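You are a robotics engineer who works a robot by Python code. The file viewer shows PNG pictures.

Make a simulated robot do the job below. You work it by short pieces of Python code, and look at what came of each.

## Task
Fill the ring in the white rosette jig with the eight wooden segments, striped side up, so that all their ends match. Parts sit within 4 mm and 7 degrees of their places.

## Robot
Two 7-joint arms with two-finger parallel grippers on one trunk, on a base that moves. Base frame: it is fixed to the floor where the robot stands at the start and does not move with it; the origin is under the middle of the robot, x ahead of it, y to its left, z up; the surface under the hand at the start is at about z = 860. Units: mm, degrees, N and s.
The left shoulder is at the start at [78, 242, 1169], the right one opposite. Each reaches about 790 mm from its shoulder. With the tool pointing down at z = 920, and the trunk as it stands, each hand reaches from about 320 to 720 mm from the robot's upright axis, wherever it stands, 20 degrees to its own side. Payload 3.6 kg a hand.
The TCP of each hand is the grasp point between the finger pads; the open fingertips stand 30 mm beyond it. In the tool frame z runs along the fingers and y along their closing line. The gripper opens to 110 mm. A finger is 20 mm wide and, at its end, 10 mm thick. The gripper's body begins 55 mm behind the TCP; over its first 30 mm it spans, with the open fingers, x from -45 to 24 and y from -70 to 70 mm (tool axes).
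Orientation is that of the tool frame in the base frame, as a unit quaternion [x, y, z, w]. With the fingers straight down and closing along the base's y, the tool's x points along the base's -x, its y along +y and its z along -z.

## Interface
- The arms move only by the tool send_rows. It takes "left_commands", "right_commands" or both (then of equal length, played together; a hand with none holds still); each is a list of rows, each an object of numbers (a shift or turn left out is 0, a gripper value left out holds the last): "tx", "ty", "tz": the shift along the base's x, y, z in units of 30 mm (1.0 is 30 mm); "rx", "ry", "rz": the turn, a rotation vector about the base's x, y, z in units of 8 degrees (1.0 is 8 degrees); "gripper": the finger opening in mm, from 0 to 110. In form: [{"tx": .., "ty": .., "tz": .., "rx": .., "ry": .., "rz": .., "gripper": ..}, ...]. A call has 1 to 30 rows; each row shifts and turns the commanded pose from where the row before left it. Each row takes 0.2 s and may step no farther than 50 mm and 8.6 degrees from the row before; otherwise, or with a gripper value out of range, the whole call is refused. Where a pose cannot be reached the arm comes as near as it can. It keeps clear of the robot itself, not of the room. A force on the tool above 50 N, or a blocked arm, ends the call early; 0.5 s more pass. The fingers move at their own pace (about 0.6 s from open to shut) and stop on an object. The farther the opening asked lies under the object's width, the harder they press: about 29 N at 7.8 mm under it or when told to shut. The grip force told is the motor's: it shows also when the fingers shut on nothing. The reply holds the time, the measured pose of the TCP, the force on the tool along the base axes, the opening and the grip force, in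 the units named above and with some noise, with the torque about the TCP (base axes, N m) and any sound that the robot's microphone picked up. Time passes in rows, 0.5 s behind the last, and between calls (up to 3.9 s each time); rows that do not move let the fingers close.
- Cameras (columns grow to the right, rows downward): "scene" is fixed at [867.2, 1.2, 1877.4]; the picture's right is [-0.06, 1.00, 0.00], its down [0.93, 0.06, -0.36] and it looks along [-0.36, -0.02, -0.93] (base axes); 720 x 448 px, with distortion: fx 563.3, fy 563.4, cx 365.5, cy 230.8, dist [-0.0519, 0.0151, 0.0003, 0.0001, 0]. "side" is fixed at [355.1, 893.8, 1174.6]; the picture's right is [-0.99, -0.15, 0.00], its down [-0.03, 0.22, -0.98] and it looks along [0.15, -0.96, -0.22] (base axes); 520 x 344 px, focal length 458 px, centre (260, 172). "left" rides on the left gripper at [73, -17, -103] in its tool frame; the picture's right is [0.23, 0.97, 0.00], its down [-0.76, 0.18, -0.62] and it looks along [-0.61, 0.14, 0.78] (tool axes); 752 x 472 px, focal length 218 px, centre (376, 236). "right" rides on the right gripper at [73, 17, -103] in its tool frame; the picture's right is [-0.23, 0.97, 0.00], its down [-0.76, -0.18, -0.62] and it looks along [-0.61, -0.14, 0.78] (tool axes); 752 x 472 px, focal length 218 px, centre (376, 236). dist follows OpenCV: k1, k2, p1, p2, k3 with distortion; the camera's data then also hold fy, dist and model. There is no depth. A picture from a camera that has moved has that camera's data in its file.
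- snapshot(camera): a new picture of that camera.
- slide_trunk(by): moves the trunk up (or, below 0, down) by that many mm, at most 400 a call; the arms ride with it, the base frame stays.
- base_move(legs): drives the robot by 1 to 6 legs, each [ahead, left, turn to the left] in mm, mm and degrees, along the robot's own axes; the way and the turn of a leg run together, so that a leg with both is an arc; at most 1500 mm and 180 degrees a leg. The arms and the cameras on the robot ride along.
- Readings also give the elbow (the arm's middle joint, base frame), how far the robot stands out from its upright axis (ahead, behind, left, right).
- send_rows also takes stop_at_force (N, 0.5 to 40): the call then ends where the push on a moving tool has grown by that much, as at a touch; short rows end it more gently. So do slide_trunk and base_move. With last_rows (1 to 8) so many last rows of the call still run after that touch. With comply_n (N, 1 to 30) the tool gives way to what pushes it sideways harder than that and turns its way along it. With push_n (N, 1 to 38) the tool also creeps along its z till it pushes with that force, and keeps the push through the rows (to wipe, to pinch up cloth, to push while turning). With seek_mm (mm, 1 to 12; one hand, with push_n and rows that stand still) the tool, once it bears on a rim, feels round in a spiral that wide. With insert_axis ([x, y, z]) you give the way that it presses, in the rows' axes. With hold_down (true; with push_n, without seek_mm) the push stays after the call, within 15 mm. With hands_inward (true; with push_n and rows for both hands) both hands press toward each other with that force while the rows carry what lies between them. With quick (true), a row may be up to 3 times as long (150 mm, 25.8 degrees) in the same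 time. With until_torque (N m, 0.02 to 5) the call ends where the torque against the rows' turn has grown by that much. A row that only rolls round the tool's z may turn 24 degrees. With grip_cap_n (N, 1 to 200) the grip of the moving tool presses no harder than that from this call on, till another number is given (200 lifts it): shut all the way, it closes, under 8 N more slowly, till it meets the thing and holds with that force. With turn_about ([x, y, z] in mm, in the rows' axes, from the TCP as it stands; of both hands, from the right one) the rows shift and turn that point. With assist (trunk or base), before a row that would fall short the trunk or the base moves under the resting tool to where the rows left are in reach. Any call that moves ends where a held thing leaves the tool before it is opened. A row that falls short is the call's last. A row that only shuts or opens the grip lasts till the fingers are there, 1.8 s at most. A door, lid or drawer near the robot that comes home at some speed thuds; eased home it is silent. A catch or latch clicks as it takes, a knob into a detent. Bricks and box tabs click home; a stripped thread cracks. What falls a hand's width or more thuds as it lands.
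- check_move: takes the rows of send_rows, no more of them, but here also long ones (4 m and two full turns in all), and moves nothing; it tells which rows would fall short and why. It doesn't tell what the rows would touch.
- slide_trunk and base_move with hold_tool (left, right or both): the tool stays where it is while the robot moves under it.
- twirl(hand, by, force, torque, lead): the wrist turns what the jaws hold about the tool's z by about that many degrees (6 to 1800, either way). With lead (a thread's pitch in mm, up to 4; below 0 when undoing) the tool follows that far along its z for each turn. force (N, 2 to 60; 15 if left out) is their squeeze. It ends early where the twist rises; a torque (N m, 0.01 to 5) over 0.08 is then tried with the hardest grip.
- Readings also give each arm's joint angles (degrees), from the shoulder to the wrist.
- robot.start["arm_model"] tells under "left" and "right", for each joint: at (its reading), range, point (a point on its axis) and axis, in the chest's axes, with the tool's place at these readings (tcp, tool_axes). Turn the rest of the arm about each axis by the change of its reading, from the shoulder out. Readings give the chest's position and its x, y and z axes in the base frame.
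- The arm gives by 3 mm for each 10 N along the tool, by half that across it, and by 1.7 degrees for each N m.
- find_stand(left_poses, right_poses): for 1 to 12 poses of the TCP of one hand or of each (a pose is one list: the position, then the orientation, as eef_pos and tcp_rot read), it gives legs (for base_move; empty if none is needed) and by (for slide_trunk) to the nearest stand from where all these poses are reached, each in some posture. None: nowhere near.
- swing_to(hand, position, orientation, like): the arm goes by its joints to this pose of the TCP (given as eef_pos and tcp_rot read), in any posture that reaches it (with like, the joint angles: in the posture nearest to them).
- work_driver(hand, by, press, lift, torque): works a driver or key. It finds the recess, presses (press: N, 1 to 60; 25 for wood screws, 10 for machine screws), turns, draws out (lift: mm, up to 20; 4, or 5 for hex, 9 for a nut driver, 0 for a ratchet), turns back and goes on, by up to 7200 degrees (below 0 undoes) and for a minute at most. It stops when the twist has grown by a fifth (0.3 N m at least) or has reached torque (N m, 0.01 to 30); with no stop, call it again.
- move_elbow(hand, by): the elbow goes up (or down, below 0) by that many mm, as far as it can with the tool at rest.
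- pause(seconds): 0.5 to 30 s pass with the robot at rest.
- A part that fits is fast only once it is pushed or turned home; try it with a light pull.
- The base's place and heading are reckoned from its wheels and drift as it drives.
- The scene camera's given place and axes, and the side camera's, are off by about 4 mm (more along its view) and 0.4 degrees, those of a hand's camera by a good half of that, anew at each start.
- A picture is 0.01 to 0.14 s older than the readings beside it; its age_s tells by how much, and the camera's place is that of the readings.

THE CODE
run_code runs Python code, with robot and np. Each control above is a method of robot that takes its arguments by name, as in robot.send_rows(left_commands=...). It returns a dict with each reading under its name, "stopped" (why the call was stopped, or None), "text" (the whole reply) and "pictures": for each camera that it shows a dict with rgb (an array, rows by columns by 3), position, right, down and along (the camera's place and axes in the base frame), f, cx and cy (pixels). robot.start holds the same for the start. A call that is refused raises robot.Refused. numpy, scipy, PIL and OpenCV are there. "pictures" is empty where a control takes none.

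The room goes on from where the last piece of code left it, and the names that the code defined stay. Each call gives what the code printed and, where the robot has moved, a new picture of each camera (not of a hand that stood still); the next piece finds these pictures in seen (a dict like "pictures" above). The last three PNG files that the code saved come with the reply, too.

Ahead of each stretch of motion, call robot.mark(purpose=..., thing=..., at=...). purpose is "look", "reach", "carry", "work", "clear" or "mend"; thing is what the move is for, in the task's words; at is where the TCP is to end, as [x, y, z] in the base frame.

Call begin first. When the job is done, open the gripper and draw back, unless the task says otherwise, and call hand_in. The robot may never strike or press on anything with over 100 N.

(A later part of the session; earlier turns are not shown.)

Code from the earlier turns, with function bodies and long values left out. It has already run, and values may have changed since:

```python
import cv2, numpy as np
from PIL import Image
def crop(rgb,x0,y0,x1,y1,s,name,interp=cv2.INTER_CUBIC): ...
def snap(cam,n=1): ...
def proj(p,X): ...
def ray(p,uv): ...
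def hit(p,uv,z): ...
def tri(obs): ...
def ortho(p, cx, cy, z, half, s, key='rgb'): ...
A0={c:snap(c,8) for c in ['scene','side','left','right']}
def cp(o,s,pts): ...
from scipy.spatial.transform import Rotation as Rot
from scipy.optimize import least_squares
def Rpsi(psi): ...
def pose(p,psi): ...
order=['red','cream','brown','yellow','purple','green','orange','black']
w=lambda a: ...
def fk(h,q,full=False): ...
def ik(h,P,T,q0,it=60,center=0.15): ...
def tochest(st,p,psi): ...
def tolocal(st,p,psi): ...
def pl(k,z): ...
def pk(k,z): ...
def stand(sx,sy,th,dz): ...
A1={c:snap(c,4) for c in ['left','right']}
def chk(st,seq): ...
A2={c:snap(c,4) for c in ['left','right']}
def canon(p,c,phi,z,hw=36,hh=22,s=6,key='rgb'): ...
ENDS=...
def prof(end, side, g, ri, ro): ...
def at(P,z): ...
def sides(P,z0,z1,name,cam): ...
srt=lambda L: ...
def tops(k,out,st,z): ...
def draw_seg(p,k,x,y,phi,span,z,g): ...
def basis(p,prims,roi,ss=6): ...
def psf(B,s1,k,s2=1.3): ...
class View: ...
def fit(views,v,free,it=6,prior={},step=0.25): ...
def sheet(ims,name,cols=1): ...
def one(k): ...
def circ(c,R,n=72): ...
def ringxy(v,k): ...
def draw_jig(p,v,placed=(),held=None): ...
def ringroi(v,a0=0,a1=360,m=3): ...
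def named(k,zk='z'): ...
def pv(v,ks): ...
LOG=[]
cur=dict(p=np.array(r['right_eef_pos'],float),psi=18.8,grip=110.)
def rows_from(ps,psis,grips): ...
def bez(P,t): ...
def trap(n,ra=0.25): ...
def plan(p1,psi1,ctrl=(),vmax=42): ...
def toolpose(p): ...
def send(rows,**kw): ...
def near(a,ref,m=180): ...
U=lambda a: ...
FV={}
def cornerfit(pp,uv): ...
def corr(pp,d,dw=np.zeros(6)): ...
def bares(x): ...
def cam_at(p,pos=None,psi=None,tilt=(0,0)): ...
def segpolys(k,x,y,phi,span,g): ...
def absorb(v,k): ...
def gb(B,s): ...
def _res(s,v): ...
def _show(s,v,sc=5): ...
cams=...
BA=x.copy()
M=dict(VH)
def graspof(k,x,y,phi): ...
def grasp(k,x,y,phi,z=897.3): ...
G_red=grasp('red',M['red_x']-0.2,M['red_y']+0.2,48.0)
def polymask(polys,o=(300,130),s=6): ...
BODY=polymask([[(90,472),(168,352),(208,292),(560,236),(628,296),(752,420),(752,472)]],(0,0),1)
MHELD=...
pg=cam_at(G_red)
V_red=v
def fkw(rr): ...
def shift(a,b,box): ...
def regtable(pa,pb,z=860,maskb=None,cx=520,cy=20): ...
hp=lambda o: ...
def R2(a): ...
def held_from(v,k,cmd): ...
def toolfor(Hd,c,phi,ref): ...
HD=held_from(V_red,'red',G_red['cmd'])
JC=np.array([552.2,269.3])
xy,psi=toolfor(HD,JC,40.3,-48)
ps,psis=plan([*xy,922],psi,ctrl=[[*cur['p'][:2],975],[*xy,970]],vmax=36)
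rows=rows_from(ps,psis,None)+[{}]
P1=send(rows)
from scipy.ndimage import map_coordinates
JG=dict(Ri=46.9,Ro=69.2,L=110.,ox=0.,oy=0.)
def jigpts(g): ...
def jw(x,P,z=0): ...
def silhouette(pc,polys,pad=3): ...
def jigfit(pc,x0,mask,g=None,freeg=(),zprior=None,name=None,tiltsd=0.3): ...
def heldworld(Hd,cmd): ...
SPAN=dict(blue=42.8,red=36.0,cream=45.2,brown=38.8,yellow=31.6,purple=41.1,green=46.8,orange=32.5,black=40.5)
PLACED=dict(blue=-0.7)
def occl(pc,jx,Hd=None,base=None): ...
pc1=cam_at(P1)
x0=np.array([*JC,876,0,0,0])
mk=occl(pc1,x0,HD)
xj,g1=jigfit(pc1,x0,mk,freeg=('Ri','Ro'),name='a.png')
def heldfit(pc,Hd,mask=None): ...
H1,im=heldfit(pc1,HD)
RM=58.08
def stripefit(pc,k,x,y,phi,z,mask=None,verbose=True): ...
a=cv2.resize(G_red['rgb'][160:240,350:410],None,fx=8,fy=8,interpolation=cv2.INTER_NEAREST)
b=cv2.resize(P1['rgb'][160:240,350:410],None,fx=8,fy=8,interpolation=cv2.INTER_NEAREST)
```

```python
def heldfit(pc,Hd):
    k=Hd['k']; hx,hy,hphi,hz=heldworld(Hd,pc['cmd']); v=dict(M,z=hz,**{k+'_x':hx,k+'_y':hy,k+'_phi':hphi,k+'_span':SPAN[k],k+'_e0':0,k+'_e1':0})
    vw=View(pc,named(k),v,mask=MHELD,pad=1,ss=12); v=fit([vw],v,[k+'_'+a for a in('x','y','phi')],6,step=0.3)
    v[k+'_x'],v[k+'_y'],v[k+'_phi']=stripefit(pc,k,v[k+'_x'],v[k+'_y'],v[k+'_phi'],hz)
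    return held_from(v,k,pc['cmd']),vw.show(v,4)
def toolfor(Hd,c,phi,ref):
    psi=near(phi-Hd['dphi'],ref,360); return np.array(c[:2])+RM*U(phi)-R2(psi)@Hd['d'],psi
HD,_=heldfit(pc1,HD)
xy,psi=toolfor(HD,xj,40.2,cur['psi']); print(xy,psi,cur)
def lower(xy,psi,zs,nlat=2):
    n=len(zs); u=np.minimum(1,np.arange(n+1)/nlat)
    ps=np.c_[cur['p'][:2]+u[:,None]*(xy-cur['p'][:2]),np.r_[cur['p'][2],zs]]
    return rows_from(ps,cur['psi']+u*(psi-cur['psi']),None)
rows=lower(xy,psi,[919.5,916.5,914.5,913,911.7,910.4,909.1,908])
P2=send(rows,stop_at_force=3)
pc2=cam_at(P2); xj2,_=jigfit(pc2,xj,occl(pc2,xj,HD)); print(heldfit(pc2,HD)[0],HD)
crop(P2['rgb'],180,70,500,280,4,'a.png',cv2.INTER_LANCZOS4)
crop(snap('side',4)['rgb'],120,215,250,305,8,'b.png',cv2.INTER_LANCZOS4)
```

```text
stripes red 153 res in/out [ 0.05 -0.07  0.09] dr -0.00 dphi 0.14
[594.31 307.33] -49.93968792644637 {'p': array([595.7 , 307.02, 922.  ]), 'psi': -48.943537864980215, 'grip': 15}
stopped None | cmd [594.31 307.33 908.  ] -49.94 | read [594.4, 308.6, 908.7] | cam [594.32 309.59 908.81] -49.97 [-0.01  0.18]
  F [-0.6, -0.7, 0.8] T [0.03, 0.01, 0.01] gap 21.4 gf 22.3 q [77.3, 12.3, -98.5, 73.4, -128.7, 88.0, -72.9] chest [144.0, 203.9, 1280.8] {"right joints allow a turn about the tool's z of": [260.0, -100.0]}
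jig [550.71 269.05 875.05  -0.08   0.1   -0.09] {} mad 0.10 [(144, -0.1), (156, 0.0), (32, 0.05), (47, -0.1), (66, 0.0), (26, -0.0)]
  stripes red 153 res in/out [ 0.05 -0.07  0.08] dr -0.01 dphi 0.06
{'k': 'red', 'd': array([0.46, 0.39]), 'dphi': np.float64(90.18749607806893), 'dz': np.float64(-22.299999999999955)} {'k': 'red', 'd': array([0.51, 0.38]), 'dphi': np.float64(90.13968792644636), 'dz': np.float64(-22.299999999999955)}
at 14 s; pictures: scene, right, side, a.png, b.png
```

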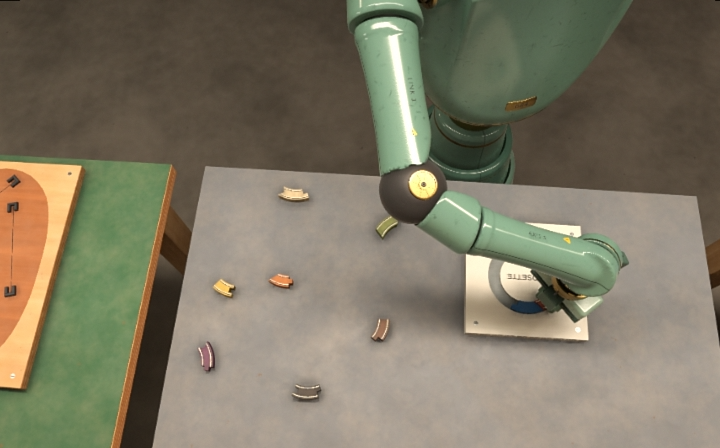

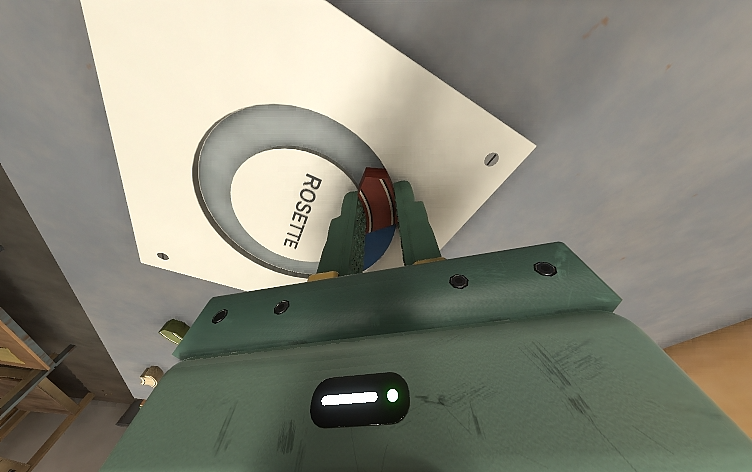

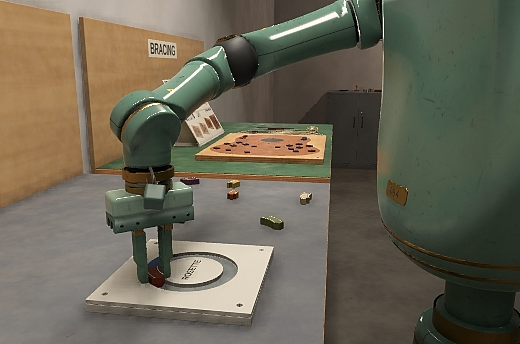

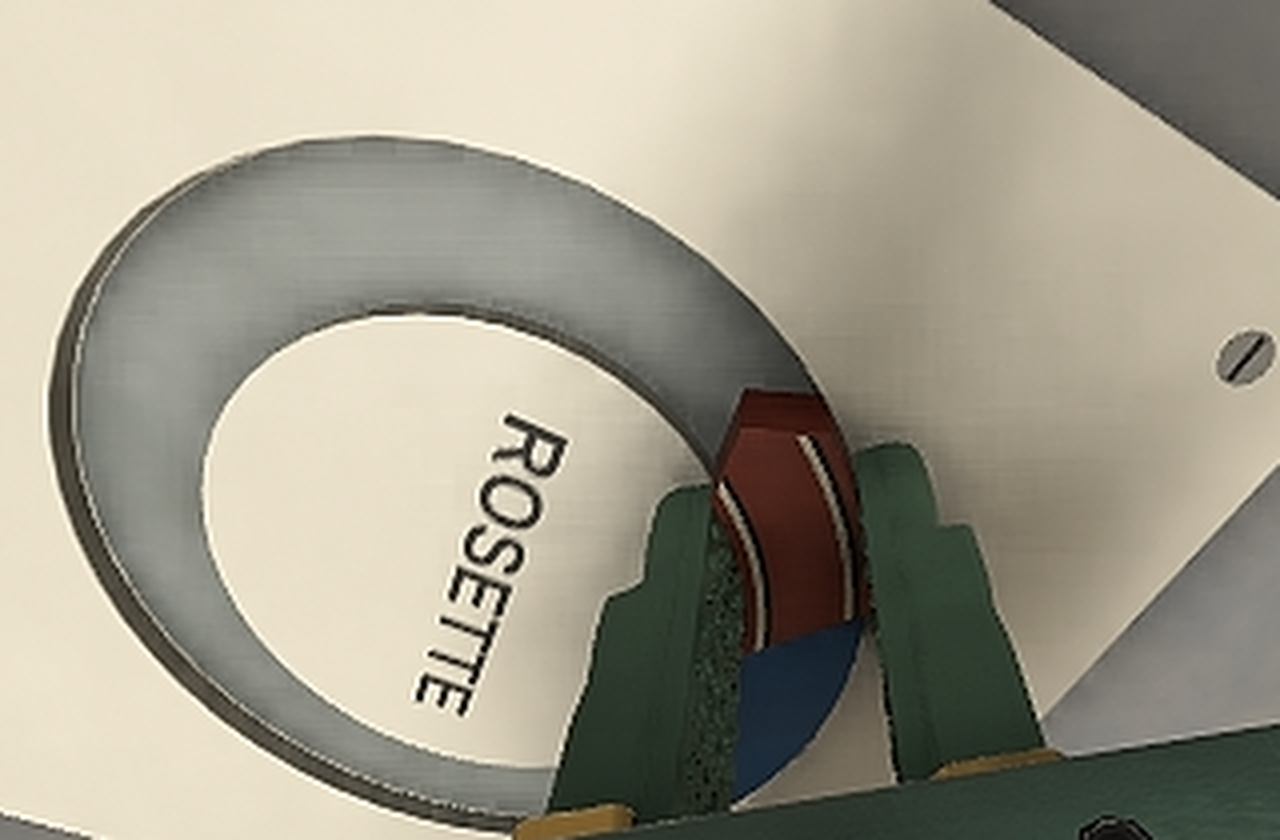

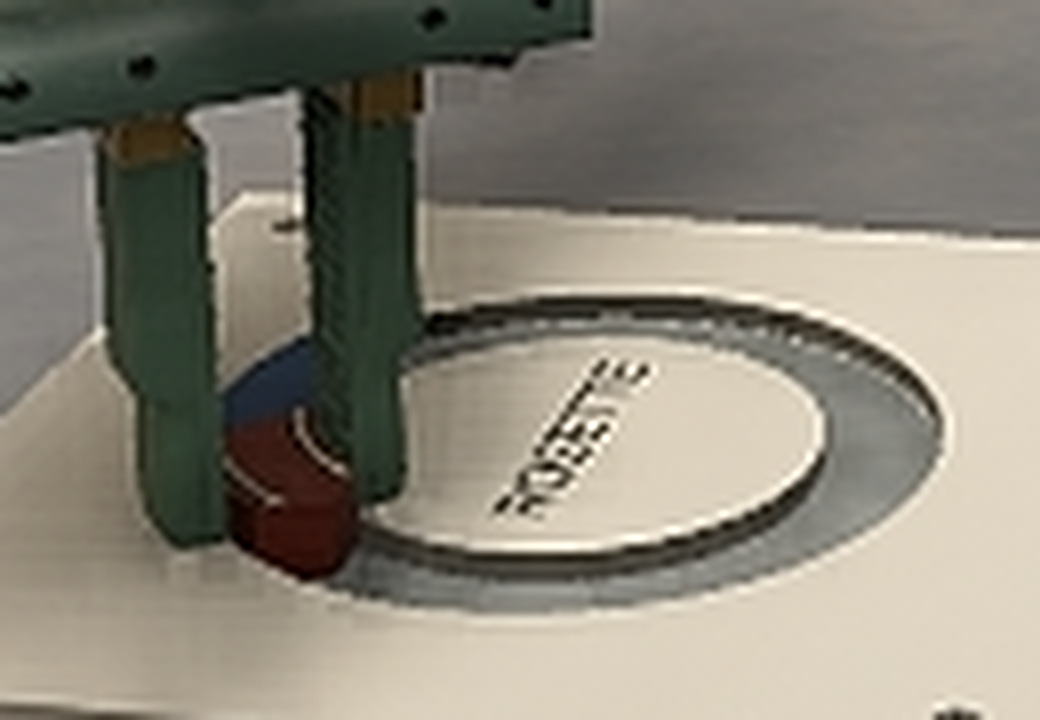

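```python
def inring(Hd,cmd,xj):
    hx,hy,hphi,hz=heldworld(Hd,cmd); d=np.array([hx,hy])-xj[:2]; a=np.degrees(np.arctan2(d[1],d[0]))
    return dict(dr=round(np.linalg.norm(d)-RM,2),ang=round((a-xj[3])%360,2),twist=round(near(hphi-a,0,360),2),top=round(hz-jw(xj,RM*U(a-xj[3])[None])[0,2],2))
print(inring(HD,P2['cmd'],xj2))
xy,psi=toolfor(HD,xj2,38.5+xj2[3],cur['psi'])
P3=send(lower(xy,psi,[907.8,907.6,907.4],3)+[{},{}],stop_at_force=3)
pc3=cam_at(P3); xj3,_=jigfit(pc3,xj2,occl(pc3,xj2,HD)); H3=heldfit(pc3,HD)[0]; print(H3,inring(H3,P3['cmd'],xj3))
```

```text
{'dr': np.float64(0.32), 'ang': np.float64(40.86), 'twist': np.float64(-0.57), 'top': np.float64(10.52)}
stopped stopped in row 3 (right hand): the force on the tool changed by as much as was asked; the commanded pose now lies on the row's line, as far along as the tool got | cmd [595.6 305.3 907.4] -51.72 | read [594.3, 308.5, 908.7] | cam [592.48 310.89 908.63] -50.64 [-0.07  0.27]
  F [-1.5, -1.5, 1.4] T [0.01, 0.01, 0.02] gap 21.4 gf 22.3 q [77.3, 12.3, -98.4, 73.2, -128.6, 88.2, -72.6] chest [143.9, 204.0, 1280.8] {"right joints allow a turn about the tool's z of": [260.0, -100.0], 'stopped in row 3 (right hand)': "the force on the tool changed by as much as was asked; the commanded pose now lies on the row's line, as far along as the tool got"}
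jig [551.36 267.98 874.43  -1.27   0.17  -0.27] {} mad 0.10 [(144, -0.1), (155, 0.0), (32, 0.0), (47, -0.0), (67, 0.0), (25, 0.1)]
  stripes red 153 res in/out [ 0.05 -0.06  0.08] dr -0.01 dphi 0.05
{'k': 'red', 'd': array([0.43, 0.39]), 'dphi': np.float64(90.23450971118842), 'dz': np.float64(-22.299999999999955)} {'dr': np.float64(0.18), 'ang': np.float64(41.0), 'twist': np.float64(-1.21), 'top': np.float64(10.35)}
at 15 s; pictures: scene, side
```

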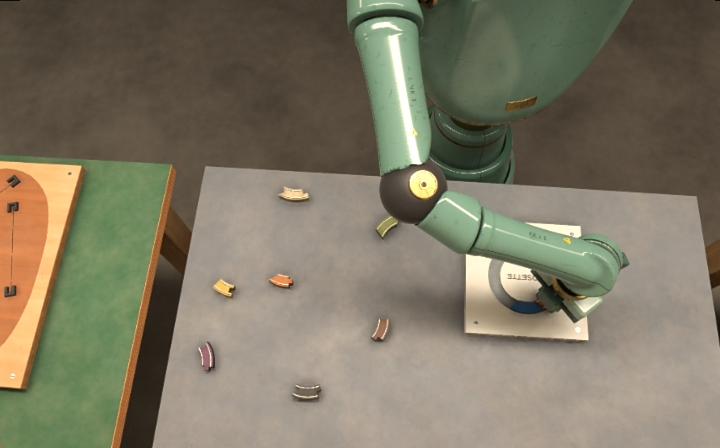

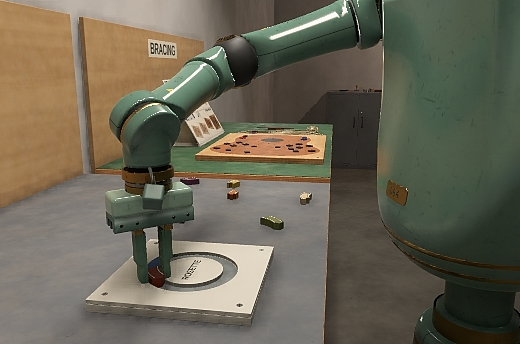

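```python
XREF=np.array([550.65,269.3,875.1,-0.2])
def resync(xj):
    d=R2(XREF[3]-xj[3])@(cur['p'][:2]-xj[:2]); zt=jw(xj,(R2(-xj[3])@(cur['p'][:2]-xj[:2]))[None])[0,2]
    cur['p']=np.r_[XREF[:2]+d,cur['p'][2]-zt+XREF[2]]; cur['psi']+=XREF[3]-xj[3]
resync(xj3); print(cur)
sc=snap('scene',12); sd_=snap('side',8); lf=snap('left',8)
a=crop(sc['rgb'],495,280,570,325,8,'x.png',cv2.INTER_LANCZOS4); b=crop(sd_['rgb'],130,245,205,290,8,'x.png',cv2.INTER_LANCZOS4); c=crop(lf['rgb'],180,25,255,70,8,'x.png',cv2.INTER_LANCZOS4)
a0=crop(A0['scene']['rgb'],495,280,570,325,8,'x.png',cv2.INTER_LANCZOS4); b0=crop(A0['side']['rgb'],130,245,205,290,8,'x.png',cv2.INTER_LANCZOS4); c0=crop(A2['left']['rgb'],180,25,255,70,8,'x.png',cv2.INTER_LANCZOS4)
sheet([a,a0,b,b0,c,c0],'x.png',2)
crop(P3['rgb'],330,150,440,280,7,'a.png',cv2.INTER_LANCZOS4)
# blue piece in the jig's own frame, from several views
for nm,pp in dict(cams,scene=corr(A0['scene'],BA[:6]),L1=corr(A1['left'],BA[12:18]),R2=corr(A2['right'],BA[18:24])).items():
    if nm in('L2','side'): continue
    x0=np.array([551.4,270.2,875.3,0,0,0]); xx,_=jigfit(pp,x0,occl(pp,x0,None,np.zeros(pp['rgb'].shape[:2],bool)))
    u=dict(M,jx=xx[0],jy=xx[1],jz=xx[2],bh=4,blue_phi=-0.5,blue_span=42.5,dep=5,blue_e0=0,blue_e1=0)
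    vw=View(pp,draw_jig,u,pad=3,ss=12,roif=ringroi(u,-35,35)); fr=['blue_phi','blue_span','bh','slant','step','bwi','bwo']; u=fit([vw],u,fr,8,step=0.5)
    print(nm,'ends',np.round([u['blue_phi']-xx[3]-u['blue_span']/2,u['blue_phi']-xx[3]+u['blue_span']/2],2),end=' ');pv(u,fr)
```

```text
{'p': array([594.19, 307.45, 907.75]), 'psi': np.float64(-50.65070576137126), 'grip': 15}
jig [551.82 269.95 875.6   -0.29  -0.06   0.24] {} mad 0.10 [(191, -0.1), (195, -0.0), (84, 0.0), (84, -0.0), (84, -0.0), (84, 0.0)]
L0 ends [-21.46  20.9 ] {'blue_phi': -0.57, 'blue_span': 42.37, 'bh': 4.43, 'slant': 5.59, 'step': 3.99, 'bwi': 10.89, 'bwo': 9.91, 'rms': 4.02}
jig [552.6  271.58 874.97  -0.31   0.13   0.09] {} mad 0.10 [(189, -0.2), (193, -0.1), (84, -0.1), (82, 0.0), (83, -0.0), (84, -0.1)]
R0 ends [-21.6  21. ] {'blue_phi': -0.61, 'blue_span': 42.6, 'bh': 4.57, 'slant': 5.74, 'step': 4.13, 'bwi': 10.72, 'bwo': 10.22, 'rms': 5.31}
jig [551.66 269.92 876.59  -0.12  -0.21  -0.1 ] {} mad 0.10 [(193, -0.11), (198, -0.0), (84, -0.09), (84, 0.0), (84, -0.0), (84, -0.09)]
scene ends [-21.62  20.93] {'blue_phi': -0.47, 'blue_span': 42.55, 'bh': 4.38, 'slant': 5.7, 'step': 3.82, 'bwi': 10.76, 'bwo': 9.19, 'rms': 3.22}
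jig [552.12 269.4  875.74  -0.28  -0.14   0.31] {} mad 0.10 [(190, -0.1), (195, -0.1), (84, -0.0), (84, 0.0), (84, -0.0), (84, -0.0)]
L1 ends [-21.64  20.65] {'blue_phi': -0.77, 'blue_span': 42.3, 'bh': 5.05, 'slant': 5.44, 'step': 3.81, 'bwi': 10.68, 'bwo': 9.8, 'rms': 3.42}
jig [549.3  270.42 875.48  -0.15  -0.05   0.51] {} mad 0.10 [(189, -0.1), (195, -0.0), (79, -0.0), (72, 0.0), (84, 0.0), (84, -0.2)]
R2 ends [-21.46  21.14] {'blue_phi': -0.32, 'blue_span': 42.6, 'bh': 4.0, 'slant': 4.95, 'step': 4.04, 'bwi': 10.69, 'bwo': 10.4, 'rms': 3.42}
at 15 s; pictures: x.png, a.png
```

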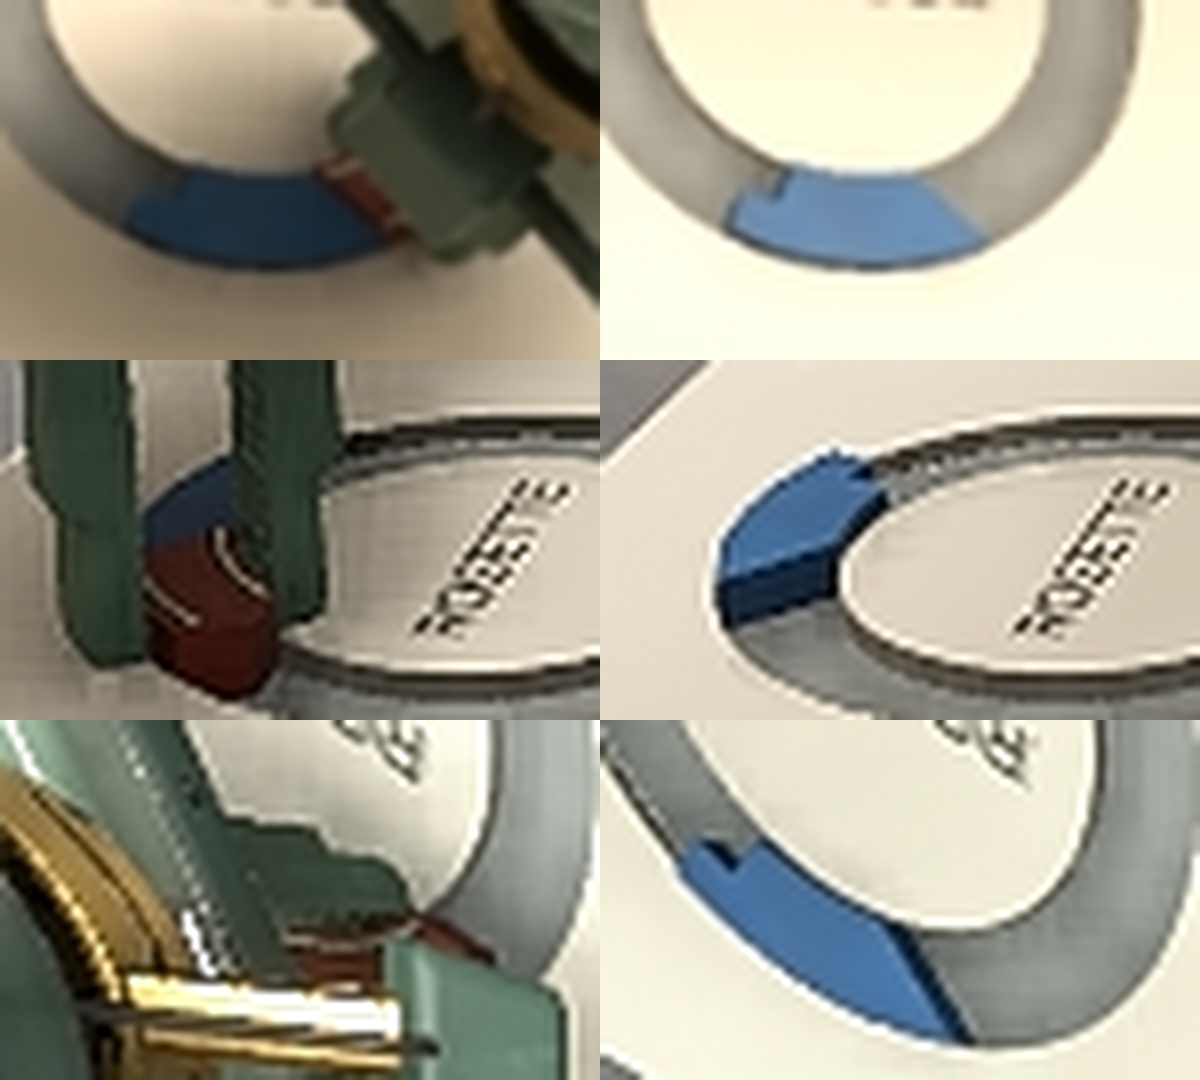

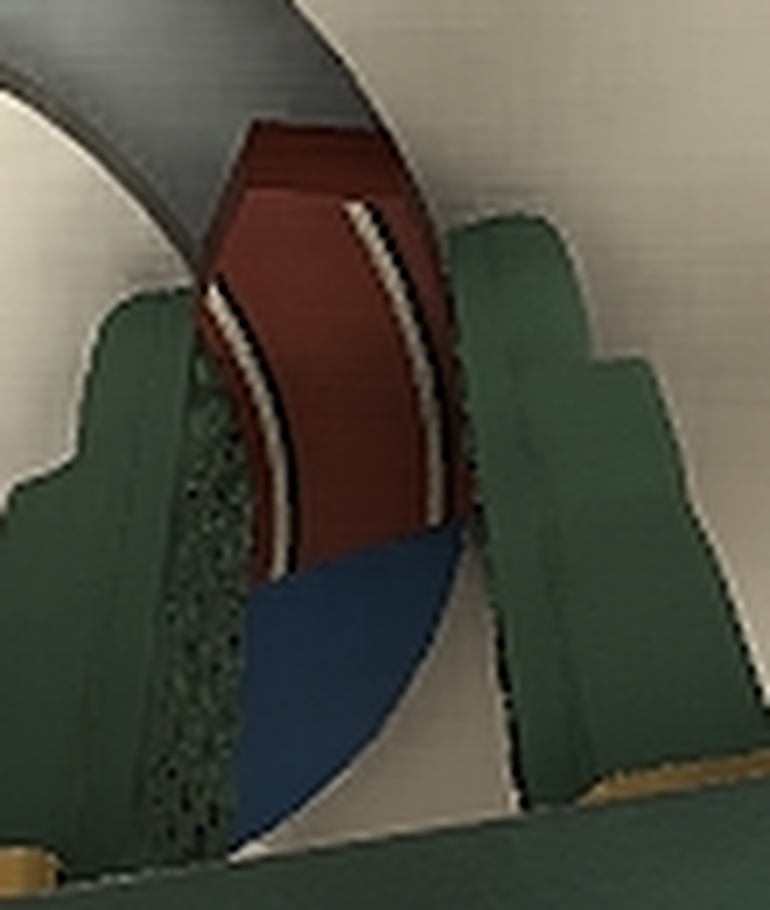

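```python
M.update(slant=5.5,step=3.9,bwi=10.7,bwo=10.4,bh=4.5,dep=5); SPAN['blue']=42.5; PLACED['blue']=-0.32
scc=corr(sc,BA[:6]); XS=np.array([551.66,269.92,876.59,-0.12,-0.21,-0.1])
mk=polymask([[(330,135),(325,150),(415,222),(445,232),(600,200),(600,0),(350,0)]],(495,280),8)
for a0_ in (39,41):
    u=dict(M,jx=XS[0],jy=XS[1],jz=XS[2],blue_phi=-0.47,blue_span=42.5,red_phi=a0_,red_span=36,red_dz=0.3,red_e0=0,red_e1=0)
    vw=View(scc,lambda p,v:draw_jig(p,v,['red']),u,mask=mk,pad=2,ss=14,roif=ringroi(u,0,40,1)); u=fit([vw],u,['red_phi'],8,step=0.4); pv(u,['red_phi'])
sheet([vw.show(u,8)],'a.png')
```

```text
Traceback (most recent call last):
  File "code31", line 7, in <module>
    vw=View(scc,lambda p,v:draw_jig(p,v,['red']),u,mask=mk,pad=2,ss=14,roif=ringroi(u,0,40,1)); u=fit([vw],u,['red_phi'],8,step=0.4); pv(u,['red_phi'])
  File "code12", line 71, in __init__
    if mask is not None: m[mask]=0
                         ~^^^^^^
IndexError: boolean index did not match indexed array along axis 0; size of axis is 448 but size of corresponding boolean axis is 472
at 15 s; pictures: none, as the robot has not moved
```

```python
mk=mk[:448,:720]
for a0_ in (39,41):
    u=dict(M,jx=XS[0],jy=XS[1],jz=XS[2],blue_phi=-0.47,blue_span=42.5,red_phi=a0_,red_span=36,red_dz=0.3,red_e0=0,red_e1=0)
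    vw=View(scc,lambda p,v:draw_jig(p,v,['red']),u,mask=mk,pad=2,ss=14,roif=ringroi(u,0,40,1)); u=fit([vw],u,['red_phi'],8,step=0.4); pv(u,['red_phi'])
sheet([vw.show(u,8)],'a.png')
```

```text
{'red_phi': 39.25, 'rms': 2.15}
{'red_phi': 39.23, 'rms': 2.16}
at 15 s; pictures: a.png
```

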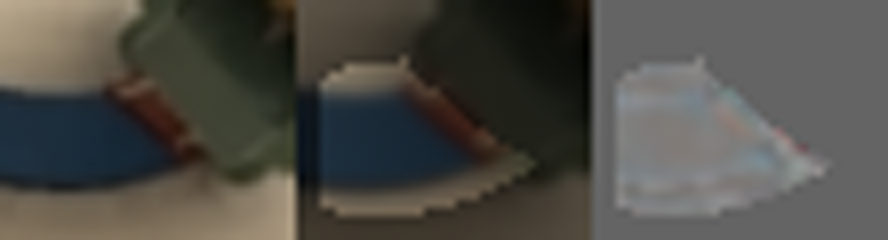

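```python
sdc=corr(sd_,BA[6:12]); s0c=corr(A0['side'],BA[6:12]); x0=np.array([551.4,270.2,875.3,0,0,0]); XD,_=jigfit(s0c,x0,occl(s0c,x0,None,np.zeros((344,520),bool)))
def overlay(pc,box,s,items,interp=cv2.INTER_CUBIC,gain=1):
    im=np.clip(cv2.resize(pc['rgbf'][box[1]:box[3],box[0]:box[2]],None,fx=s,fy=s,interpolation=interp)*gain,0,255).astype(np.uint8)
    for P,col in items: cv2.polylines(im,[np.round(((proj(pc,P)-box[:2]+.5)*s-.5)*16).astype(np.int32)],True,col,1,cv2.LINE_AA,4)
    return im
def ringpoly(xx,k,a,z,dr=0,tw=0): return jw(xx,segpolys(k,*((RM+dr)*U(a)),a+tw,SPAN[k],{**M,k+'_e0':0,k+'_e1':0})[0],z)
ims=[]
for pc_,xx,box,s in [(sdc,XD,(142,258,182,292),14),(scc,XS,(520,288,560,322),14)]:
    for a in (39,41):
        ims.append(overlay(pc_,box,s,[(ringpoly(xx,'red',a,10.3,.2,-1.2),(0,255,0)),(ringpoly(xx,'red',a,-4.7,.2,-1.2),(255,255,0)),(ringpoly(xx,'blue',-.32,4.5),(0,255,255))],gain=1.8))
sheet(ims,'a.png',2)
```

```text
jig [552.22 269.24 875.52  -0.33  -0.14   0.02] {} mad 0.10 [(183, -0.1), (191, -0.1), (84, -0.0), (84, -0.0), (84, 0.0), (84, -0.1)]
at 15 s; pictures: a.png
```

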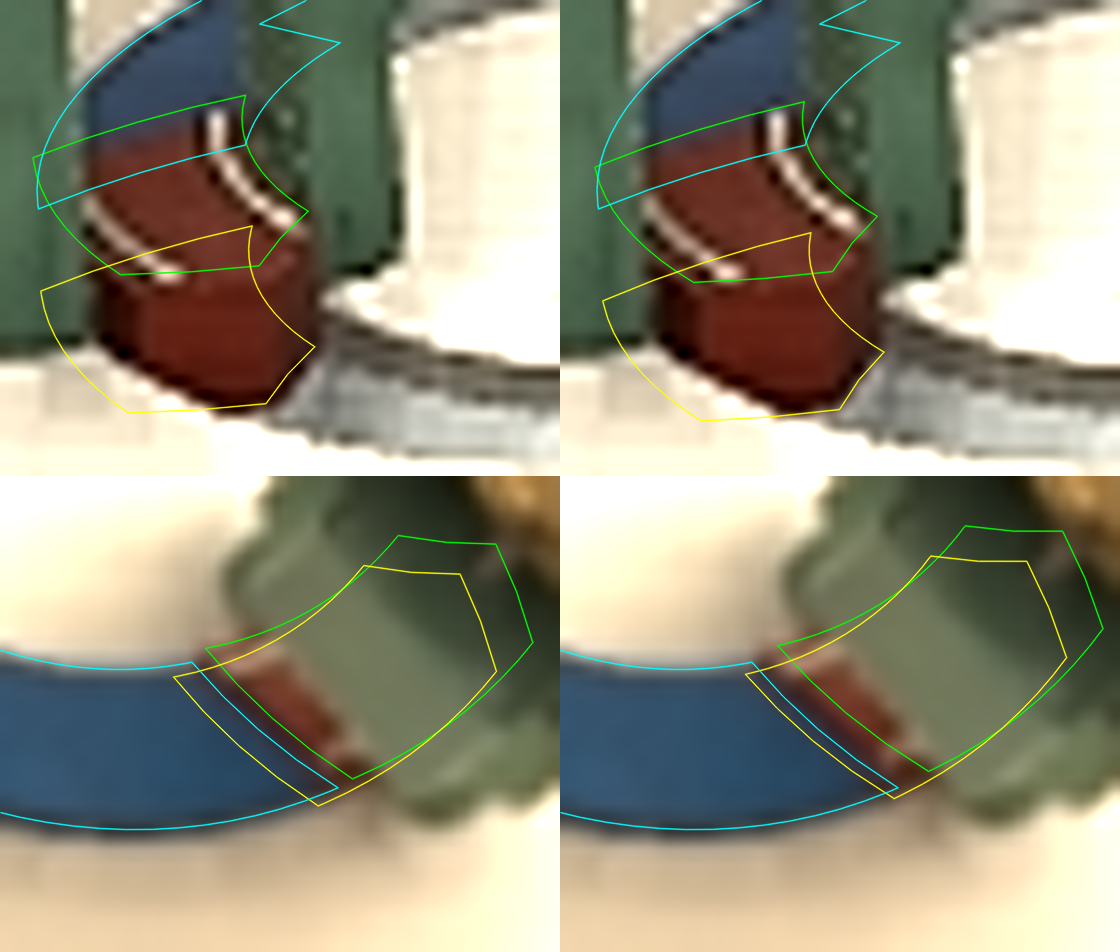

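```python
xy,psi=toolfor(H3,XREF,38.9+XREF[3],cur['psi']); print(xy,psi)
P4=send(lower(xy,psi,[908.6,908.8,908.8],3)+[{},{},{}],stop_at_force=7)
xr=np.r_[XREF,0,0]
pc4=cam_at(P4); xj4,_=jigfit(pc4,xr,occl(pc4,xr,HD)); H4=heldfit(pc4,H3)[0]; print(H4,inring(H4,P4['cmd'],xj4))
```

```text
[595.41 305.71] -51.534509711188406
stopped stopped in row 4 (right hand): the force on the tool changed by as much as was asked; the commanded pose now lies on the row's line, as far along as the tool got | cmd [595.41 305.71 908.8 ] -51.53 | read [594.4, 308.4, 908.8] | cam [593.27 310.5  908.92] -51.34 [-0.02  0.55]
  F [-1.6, 0.0, 1.0] T [0.01, 0.0, 0.03] gap 21.4 gf 22.8 q [77.2, 12.4, -98.3, 73.2, -128.5, 88.2, -72.0] chest [144.0, 204.1, 1280.8] {"right joints allow a turn about the tool's z of": [260.0, -100.0], 'stopped in row 4 (right hand)': "the force on the tool changed by as much as was asked; the commanded pose now lies on the row's line, as far along as the tool got"}
jig [551.72 267.79 875.75  -0.37   0.12  -0.39] {} mad 0.10 [(143, -0.1), (155, -0.0), (33, 0.11), (48, -0.09), (67, 0.0), (24, 0.1)]
  stripes red 153 res in/out [ 0.05 -0.07  0.09] dr -0.03 dphi 0.03
{'k': 'red', 'd': array([0.3 , 0.43]), 'dphi': np.float64(90.89838341566454), 'dz': np.float64(-22.299999999999955)} {'dr': np.float64(0.19), 'ang': np.float64(41.01), 'twist': np.float64(-1.28), 'top': np.float64(10.38)}
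at 16 s; pictures: scene, side
```

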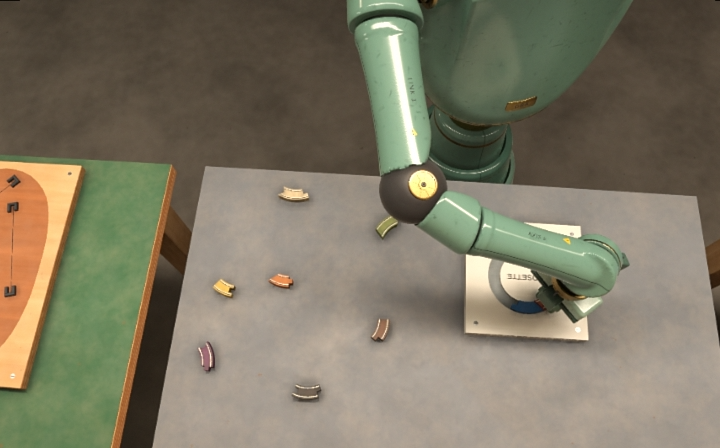

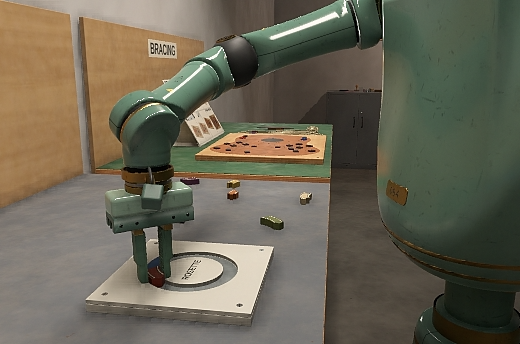

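```python
resync(xj4); print(cur)
def injig(pc,xx):
    R=Rot.from_euler('zyx',[xx[3],xx[5],xx[4]],degrees=True).as_matrix().T
    return dict(pc,position=R@(pc['position']-xx[:3]),right=R@pc['right'],down=R@pc['down'],along=R@pc['along'])
hj=injig(pc4,xj4); sj=injig(corr(snap('side',8),BA[6:12]),XD)
ms=polymask([[(0,0),(92,0),(92,350),(0,365)],[(235,0),(245,140),(300,205),(325,280),(420,280),(420,0)]],(142,258),14)[:344,:520]
for z0 in (8,10.3):
    v=dict(M,z=z0,red_x=58.2*U(40.5)[0],red_y=58.2*U(40.5)[1],red_phi=39.5,red_span=36.3,red_e0=0,red_e1=0,h=11)
    v1=View(hj,named('red'),v,mask=MHELD,pad=2,ss=12,roif=[at(segpolys('red',v['red_x'],v['red_y'],39.5,36.3,v)[0],z0)]); v2=View(sj,named('red'),v,mask=ms,pad=1,ss=14,roif=[at(segpolys('red',v['red_x'],v['red_y'],39.5,36.3,v)[0],z0)])
    for rep in range(4):
        v=fit([v1,v2,v2,v2],v,['red_x','red_y','red_phi','z'],6,step=0.4); v=fit([v1],v,['red_e0','red_e1'],3,step=0.3); absorb(v,'red')
    pv(v,['red_x','red_y','red_phi','red_span','z']); print('r',np.hypot(v['red_x'],v['red_y']),'ang',np.degrees(np.arctan2(v['red_y'],v['red_x'])))
sheet([v1.show(v,5),v2.show(v,8)],'a.png')
```

```text
{'p': array([594.23, 307.35, 907.78]), 'psi': np.float64(-51.36662344343924), 'grip': 15}
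{'red_x': 44.5, 'red_y': 37.52, 'red_phi': 39.18, 'red_span': 36.8, 'z': 9.51, 'rms': 7.27}
r 58.20827245337839 ang 40.140478451654474
{'red_x': 44.52, 'red_y': 37.48, 'red_phi': 39.07, 'red_span': 36.65, 'z': 9.45, 'rms': 7.25}
r 58.19648557447687 ang 40.0933858481263
at 16 s; pictures: a.png
```

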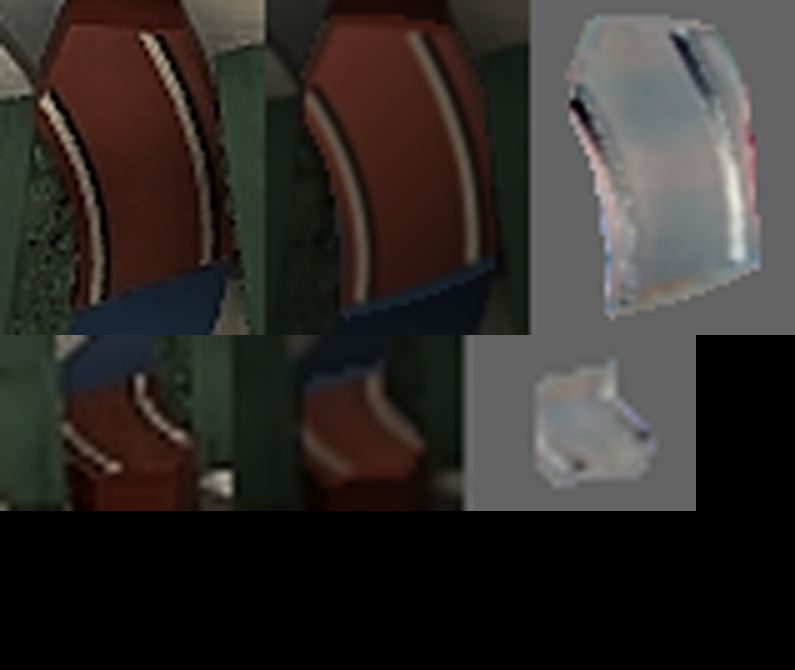

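```python
PLACED['red']=40.1
POS={k:np.array([BA[31+2*i]-0.3,BA[32+2*i]-0.5,FV['scene'][k+'_phi']]) for i,k in enumerate(order)}
POS['cream']=np.array([409.0,-176.3,-1.6]); POS['green']=np.array([459.5,7.3,-135.8])
def leave_to(k,prev,mid=None,zh=930,go=True):
    xy,psi=graspof(k,*POS[k]); p0=cur['p'].copy()
    ctrl=[[p0[0],p0[1],985]]+([mid] if mid is not None else [])+[[*xy,zh+35 if mid is None else zh+15]]
    ps,psis=plan([*xy,zh],psi,ctrl=ctrl,vmax=42)
    # no turning until the fingertips are above the segments
    i0=int(np.argmax(ps[:,2]>p0[2]+11)); n=len(ps)-1; dpsi=psi-cur['psi']
    while np.abs(dpsi*np.diff(trap(n-i0))).max()>8.4:
        C=bez([p0,*ctrl,[*xy,zh]],np.linspace(0,1,400)); s=np.r_[0,np.cumsum(np.linalg.norm(np.diff(C,axis=0),axis=1))]; n+=1
        ps=np.stack([np.interp(trap(n)*s[-1],s,C[:,j]) for j in range(3)],1); i0=int(np.argmax(ps[:,2]>p0[2]+11))
    psis=cur['psi']+dpsi*np.r_[np.zeros(i0),trap(n-i0)]
    rows=rows_from(ps,psis,None)+[{}]; t=robot.check_move(right_commands=rows)['text']; print(len(rows),np.round(ps[:4]-p0,1).tolist(),t)
    if not go or not t.startswith('every'): return None
    robot.mark(purpose='clear',thing=prev+' wooden segment',at=[float(a) for a in p0])
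    q=send([dict(gripper=40)])
    robot.mark(purpose='reach',thing=k+' wooden segment',at=[float(xy[0]),float(xy[1]),897])
    return q,send(rows)
o=leave_to('cream','red',mid=[590,-40,940])
if o: REL_red,H_cream=o
```

```text
19 [[0.0, 0.0, 0.0], [-0.0, -0.5, 4.5], [-0.2, -7.0, 16.0], [-1.4, -26.0, 27.5]] every row is in reach
stopped None | cmd [594.23 307.35 907.78] -51.37 | read [594.5, 307.5, 908.6] | cam [595.08 310.64 907.9 ] -51.42 [-0.03  0.44]
  F [-0.1, -0.6, -0.1] T [0.02, -0.01, 0.0] gap 39.2 gf 0.0 q [77.3, 12.5, -98.3, 73.3, -128.5, 88.2, -72.0] chest [144.1, 204.0, 1280.8] {'left_mean force': [0.23, 0.09, 0.16], 'right_mean force': [-0.63, 0.04, 0.32], "right joints allow a turn about the tool's z of": [260.0, -100.0]}
stopped None | cmd [ 408.55 -176.29  930.  ] -91.6 | read [407.4, -175.0, 931.2] | cam [ 409.11 -173.33  931.41] -91.58 [0.43 0.12]
  F [0.3, 0.0, -1.1] T [0.03, -0.01, -0.01] gap 39.2 gf 0.0 q [68.6, 112.2, -112.4, 136.0, -136.5, 60.5, -53.8] chest [144.1, 203.7, 1280.9] {"right joints allow a turn about the tool's z of": [270.0, -130.0]}
at 21 s; pictures: scene, right, side
```

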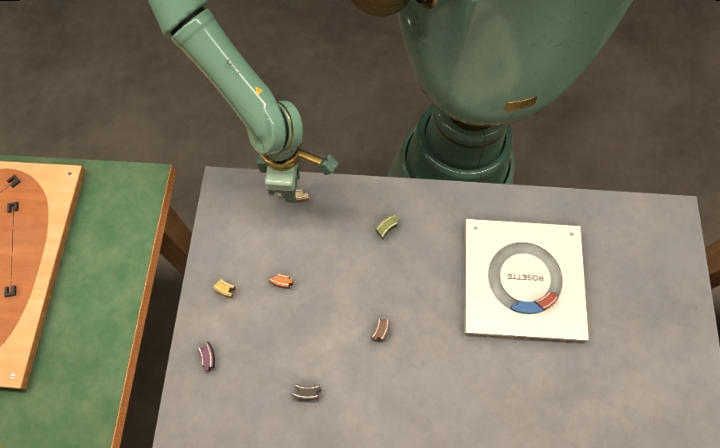

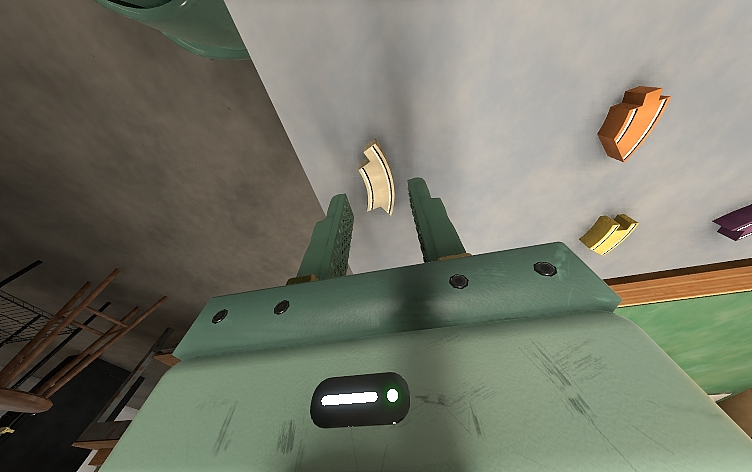

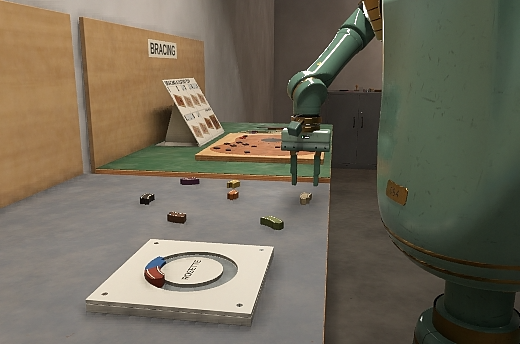

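```python
def fixedviews():
    out={}
    lf=corr(snap('left',6),BA[12:18]); x0=np.array([550.5,269,875.3,0,0,0]); xl,_=jigfit(lf,x0,occl(lf,x0,None,np.zeros((472,752),bool)))
    out['left']=injig(lf,xl); out['scene']=injig(corr(snap('scene',12),BA[:6]),XS); out['side']=injig(corr(snap('side',8),BA[6:12]),XD)
    return out
FX=fixedviews()
u=dict(M,jx=0,jy=0,jz=0,blue_phi=-0.32,blue_span=42.5,red_phi=40,red_span=36.5,red_dz=-0.5,red_dr=0,red_dphi=0,red_e0=0,red_e1=0)
vs=[View(FX[c],lambda p,v:draw_jig(p,v,['red']),u,pad=3,ss=12,roif=ringroi(u,5,75)) for c in FX]
fr=['red_phi','red_span','red_dz','red_dr','red_dphi']
u=fit(vs,u,fr,8,step=0.3); pv(u,fr)
for vw in vs: pv(fit([vw],u,fr[:2],6,step=0.3),fr[:2])
sheet([vw.show(u,4) for vw in vs],'a.png')
M40=BODY|polymask([[(280,372),(332,515),(305,900),(-40,930),(-30,820),(85,545),(150,515),(180,385)],[(638,290),(720,270),(770,310),(795,395),(855,400),(1040,760),(745,820)]])
def hoverfit(pp,k,z=874.2,span=True,mask=M40,extra=()):
    pc=cam_at(pp); v=dict(M,z=z,**{k+'_x':POS[k][0],k+'_y':POS[k][1],k+'_phi':POS[k][2],k+'_span':SPAN[k],k+'_e0':0,k+'_e1':0}); fr=[k+'_'+a for a in('x','y','phi')]
    vw=View(pc,named(k),v,mask=mask,pad=9,ss=4)
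    v=min(({**v,fr[0]:v[fr[0]]+dx,fr[1]:v[fr[1]]+dy} for dx in np.arange(-4.5,5,1.5) for dy in np.arange(-4.5,5,1.5)),key=lambda v:np.mean(vw.res(v)**2))
    for st_ in (0.8,0.3):
        vw=View(pc,named(k),v,mask=mask,pad=4,ss=12); v=fit([vw],v,fr,8,step=st_)
    if span:
        for rep in range(3):
            v=fit([vw],v,[k+'_e0',k+'_e1','sd']+list(extra),4,step=0.3); absorb(v,k); v=fit([vw],v,fr,4,step=0.25)
    pv(v,fr+[k+'_span','sd']+list(extra))
    return v,vw.show(v,4)
Vc,im1=hoverfit(H_cream,'cream',extra=['vee','step','gap','wi','wo']); print(stripefit(cam_at(H_cream),'cream',Vc['cream_x'],Vc['cream_y'],Vc['cream_phi'],874.2))
Vo,im2=hoverfit(H_cream,'orange',extra=['slant','tab','tw','h']); Vy,im3=hoverfit(H_cream,'yellow',extra=['tab','tw','h'])
sheet([im1,im2,im3],'b.png')
```

```text
jig [550.59 269.73 876.27  -0.12  -0.02  -0.04] {} mad 0.10 [(63, -0.1), (67, -0.1), (84, 0.0), (74, 0.0), (18, -0.0)]
{'red_phi': 40.38, 'red_span': 35.98, 'red_dz': -0.85, 'red_dr': 0.01, 'red_dphi': -0.77, 'rms': 5.0}
{'red_phi': 40.45, 'red_span': 36.35, 'rms': 5.15}
{'red_phi': 40.08, 'red_span': 35.04, 'rms': 4.16}
{'red_phi': 40.38, 'red_span': 35.98, 'rms': 5.38}
{'cream_x': 408.81, 'cream_y': -177.83, 'cream_phi': -2.1, 'cream_span': 44.68, 'sd': 7.41, 'vee': 3.65, 'step': 4.19, 'gap': 0.45, 'wi': 10.4, 'wo': 10.53, 'rms': 7.81}
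  stripes cream 216 res in/out [ 0.12 -0.09  0.15] dr -0.04 dphi 0.09
(np.float64(408.7716491199267), np.float64(-177.8302705826159), np.float64(-2.009416428413232))
{'orange_x': 581.89, 'orange_y': -181.22, 'orange_phi': -10.23, 'orange_span': 32.33, 'sd': 7.44, 'slant': 5.06, 'tab': 3.31, 'tw': 4.66, 'h': 14.46, 'rms': 11.31}
{'yellow_x': 602.37, 'yellow_y': -286.82, 'yellow_phi': -25.27, 'yellow_span': 30.32, 'sd': 7.47, 'tab': 3.28, 'tw': 3.99, 'h': 14.63, 'rms': 10.13}
at 21 s; pictures: a.png, b.png
```

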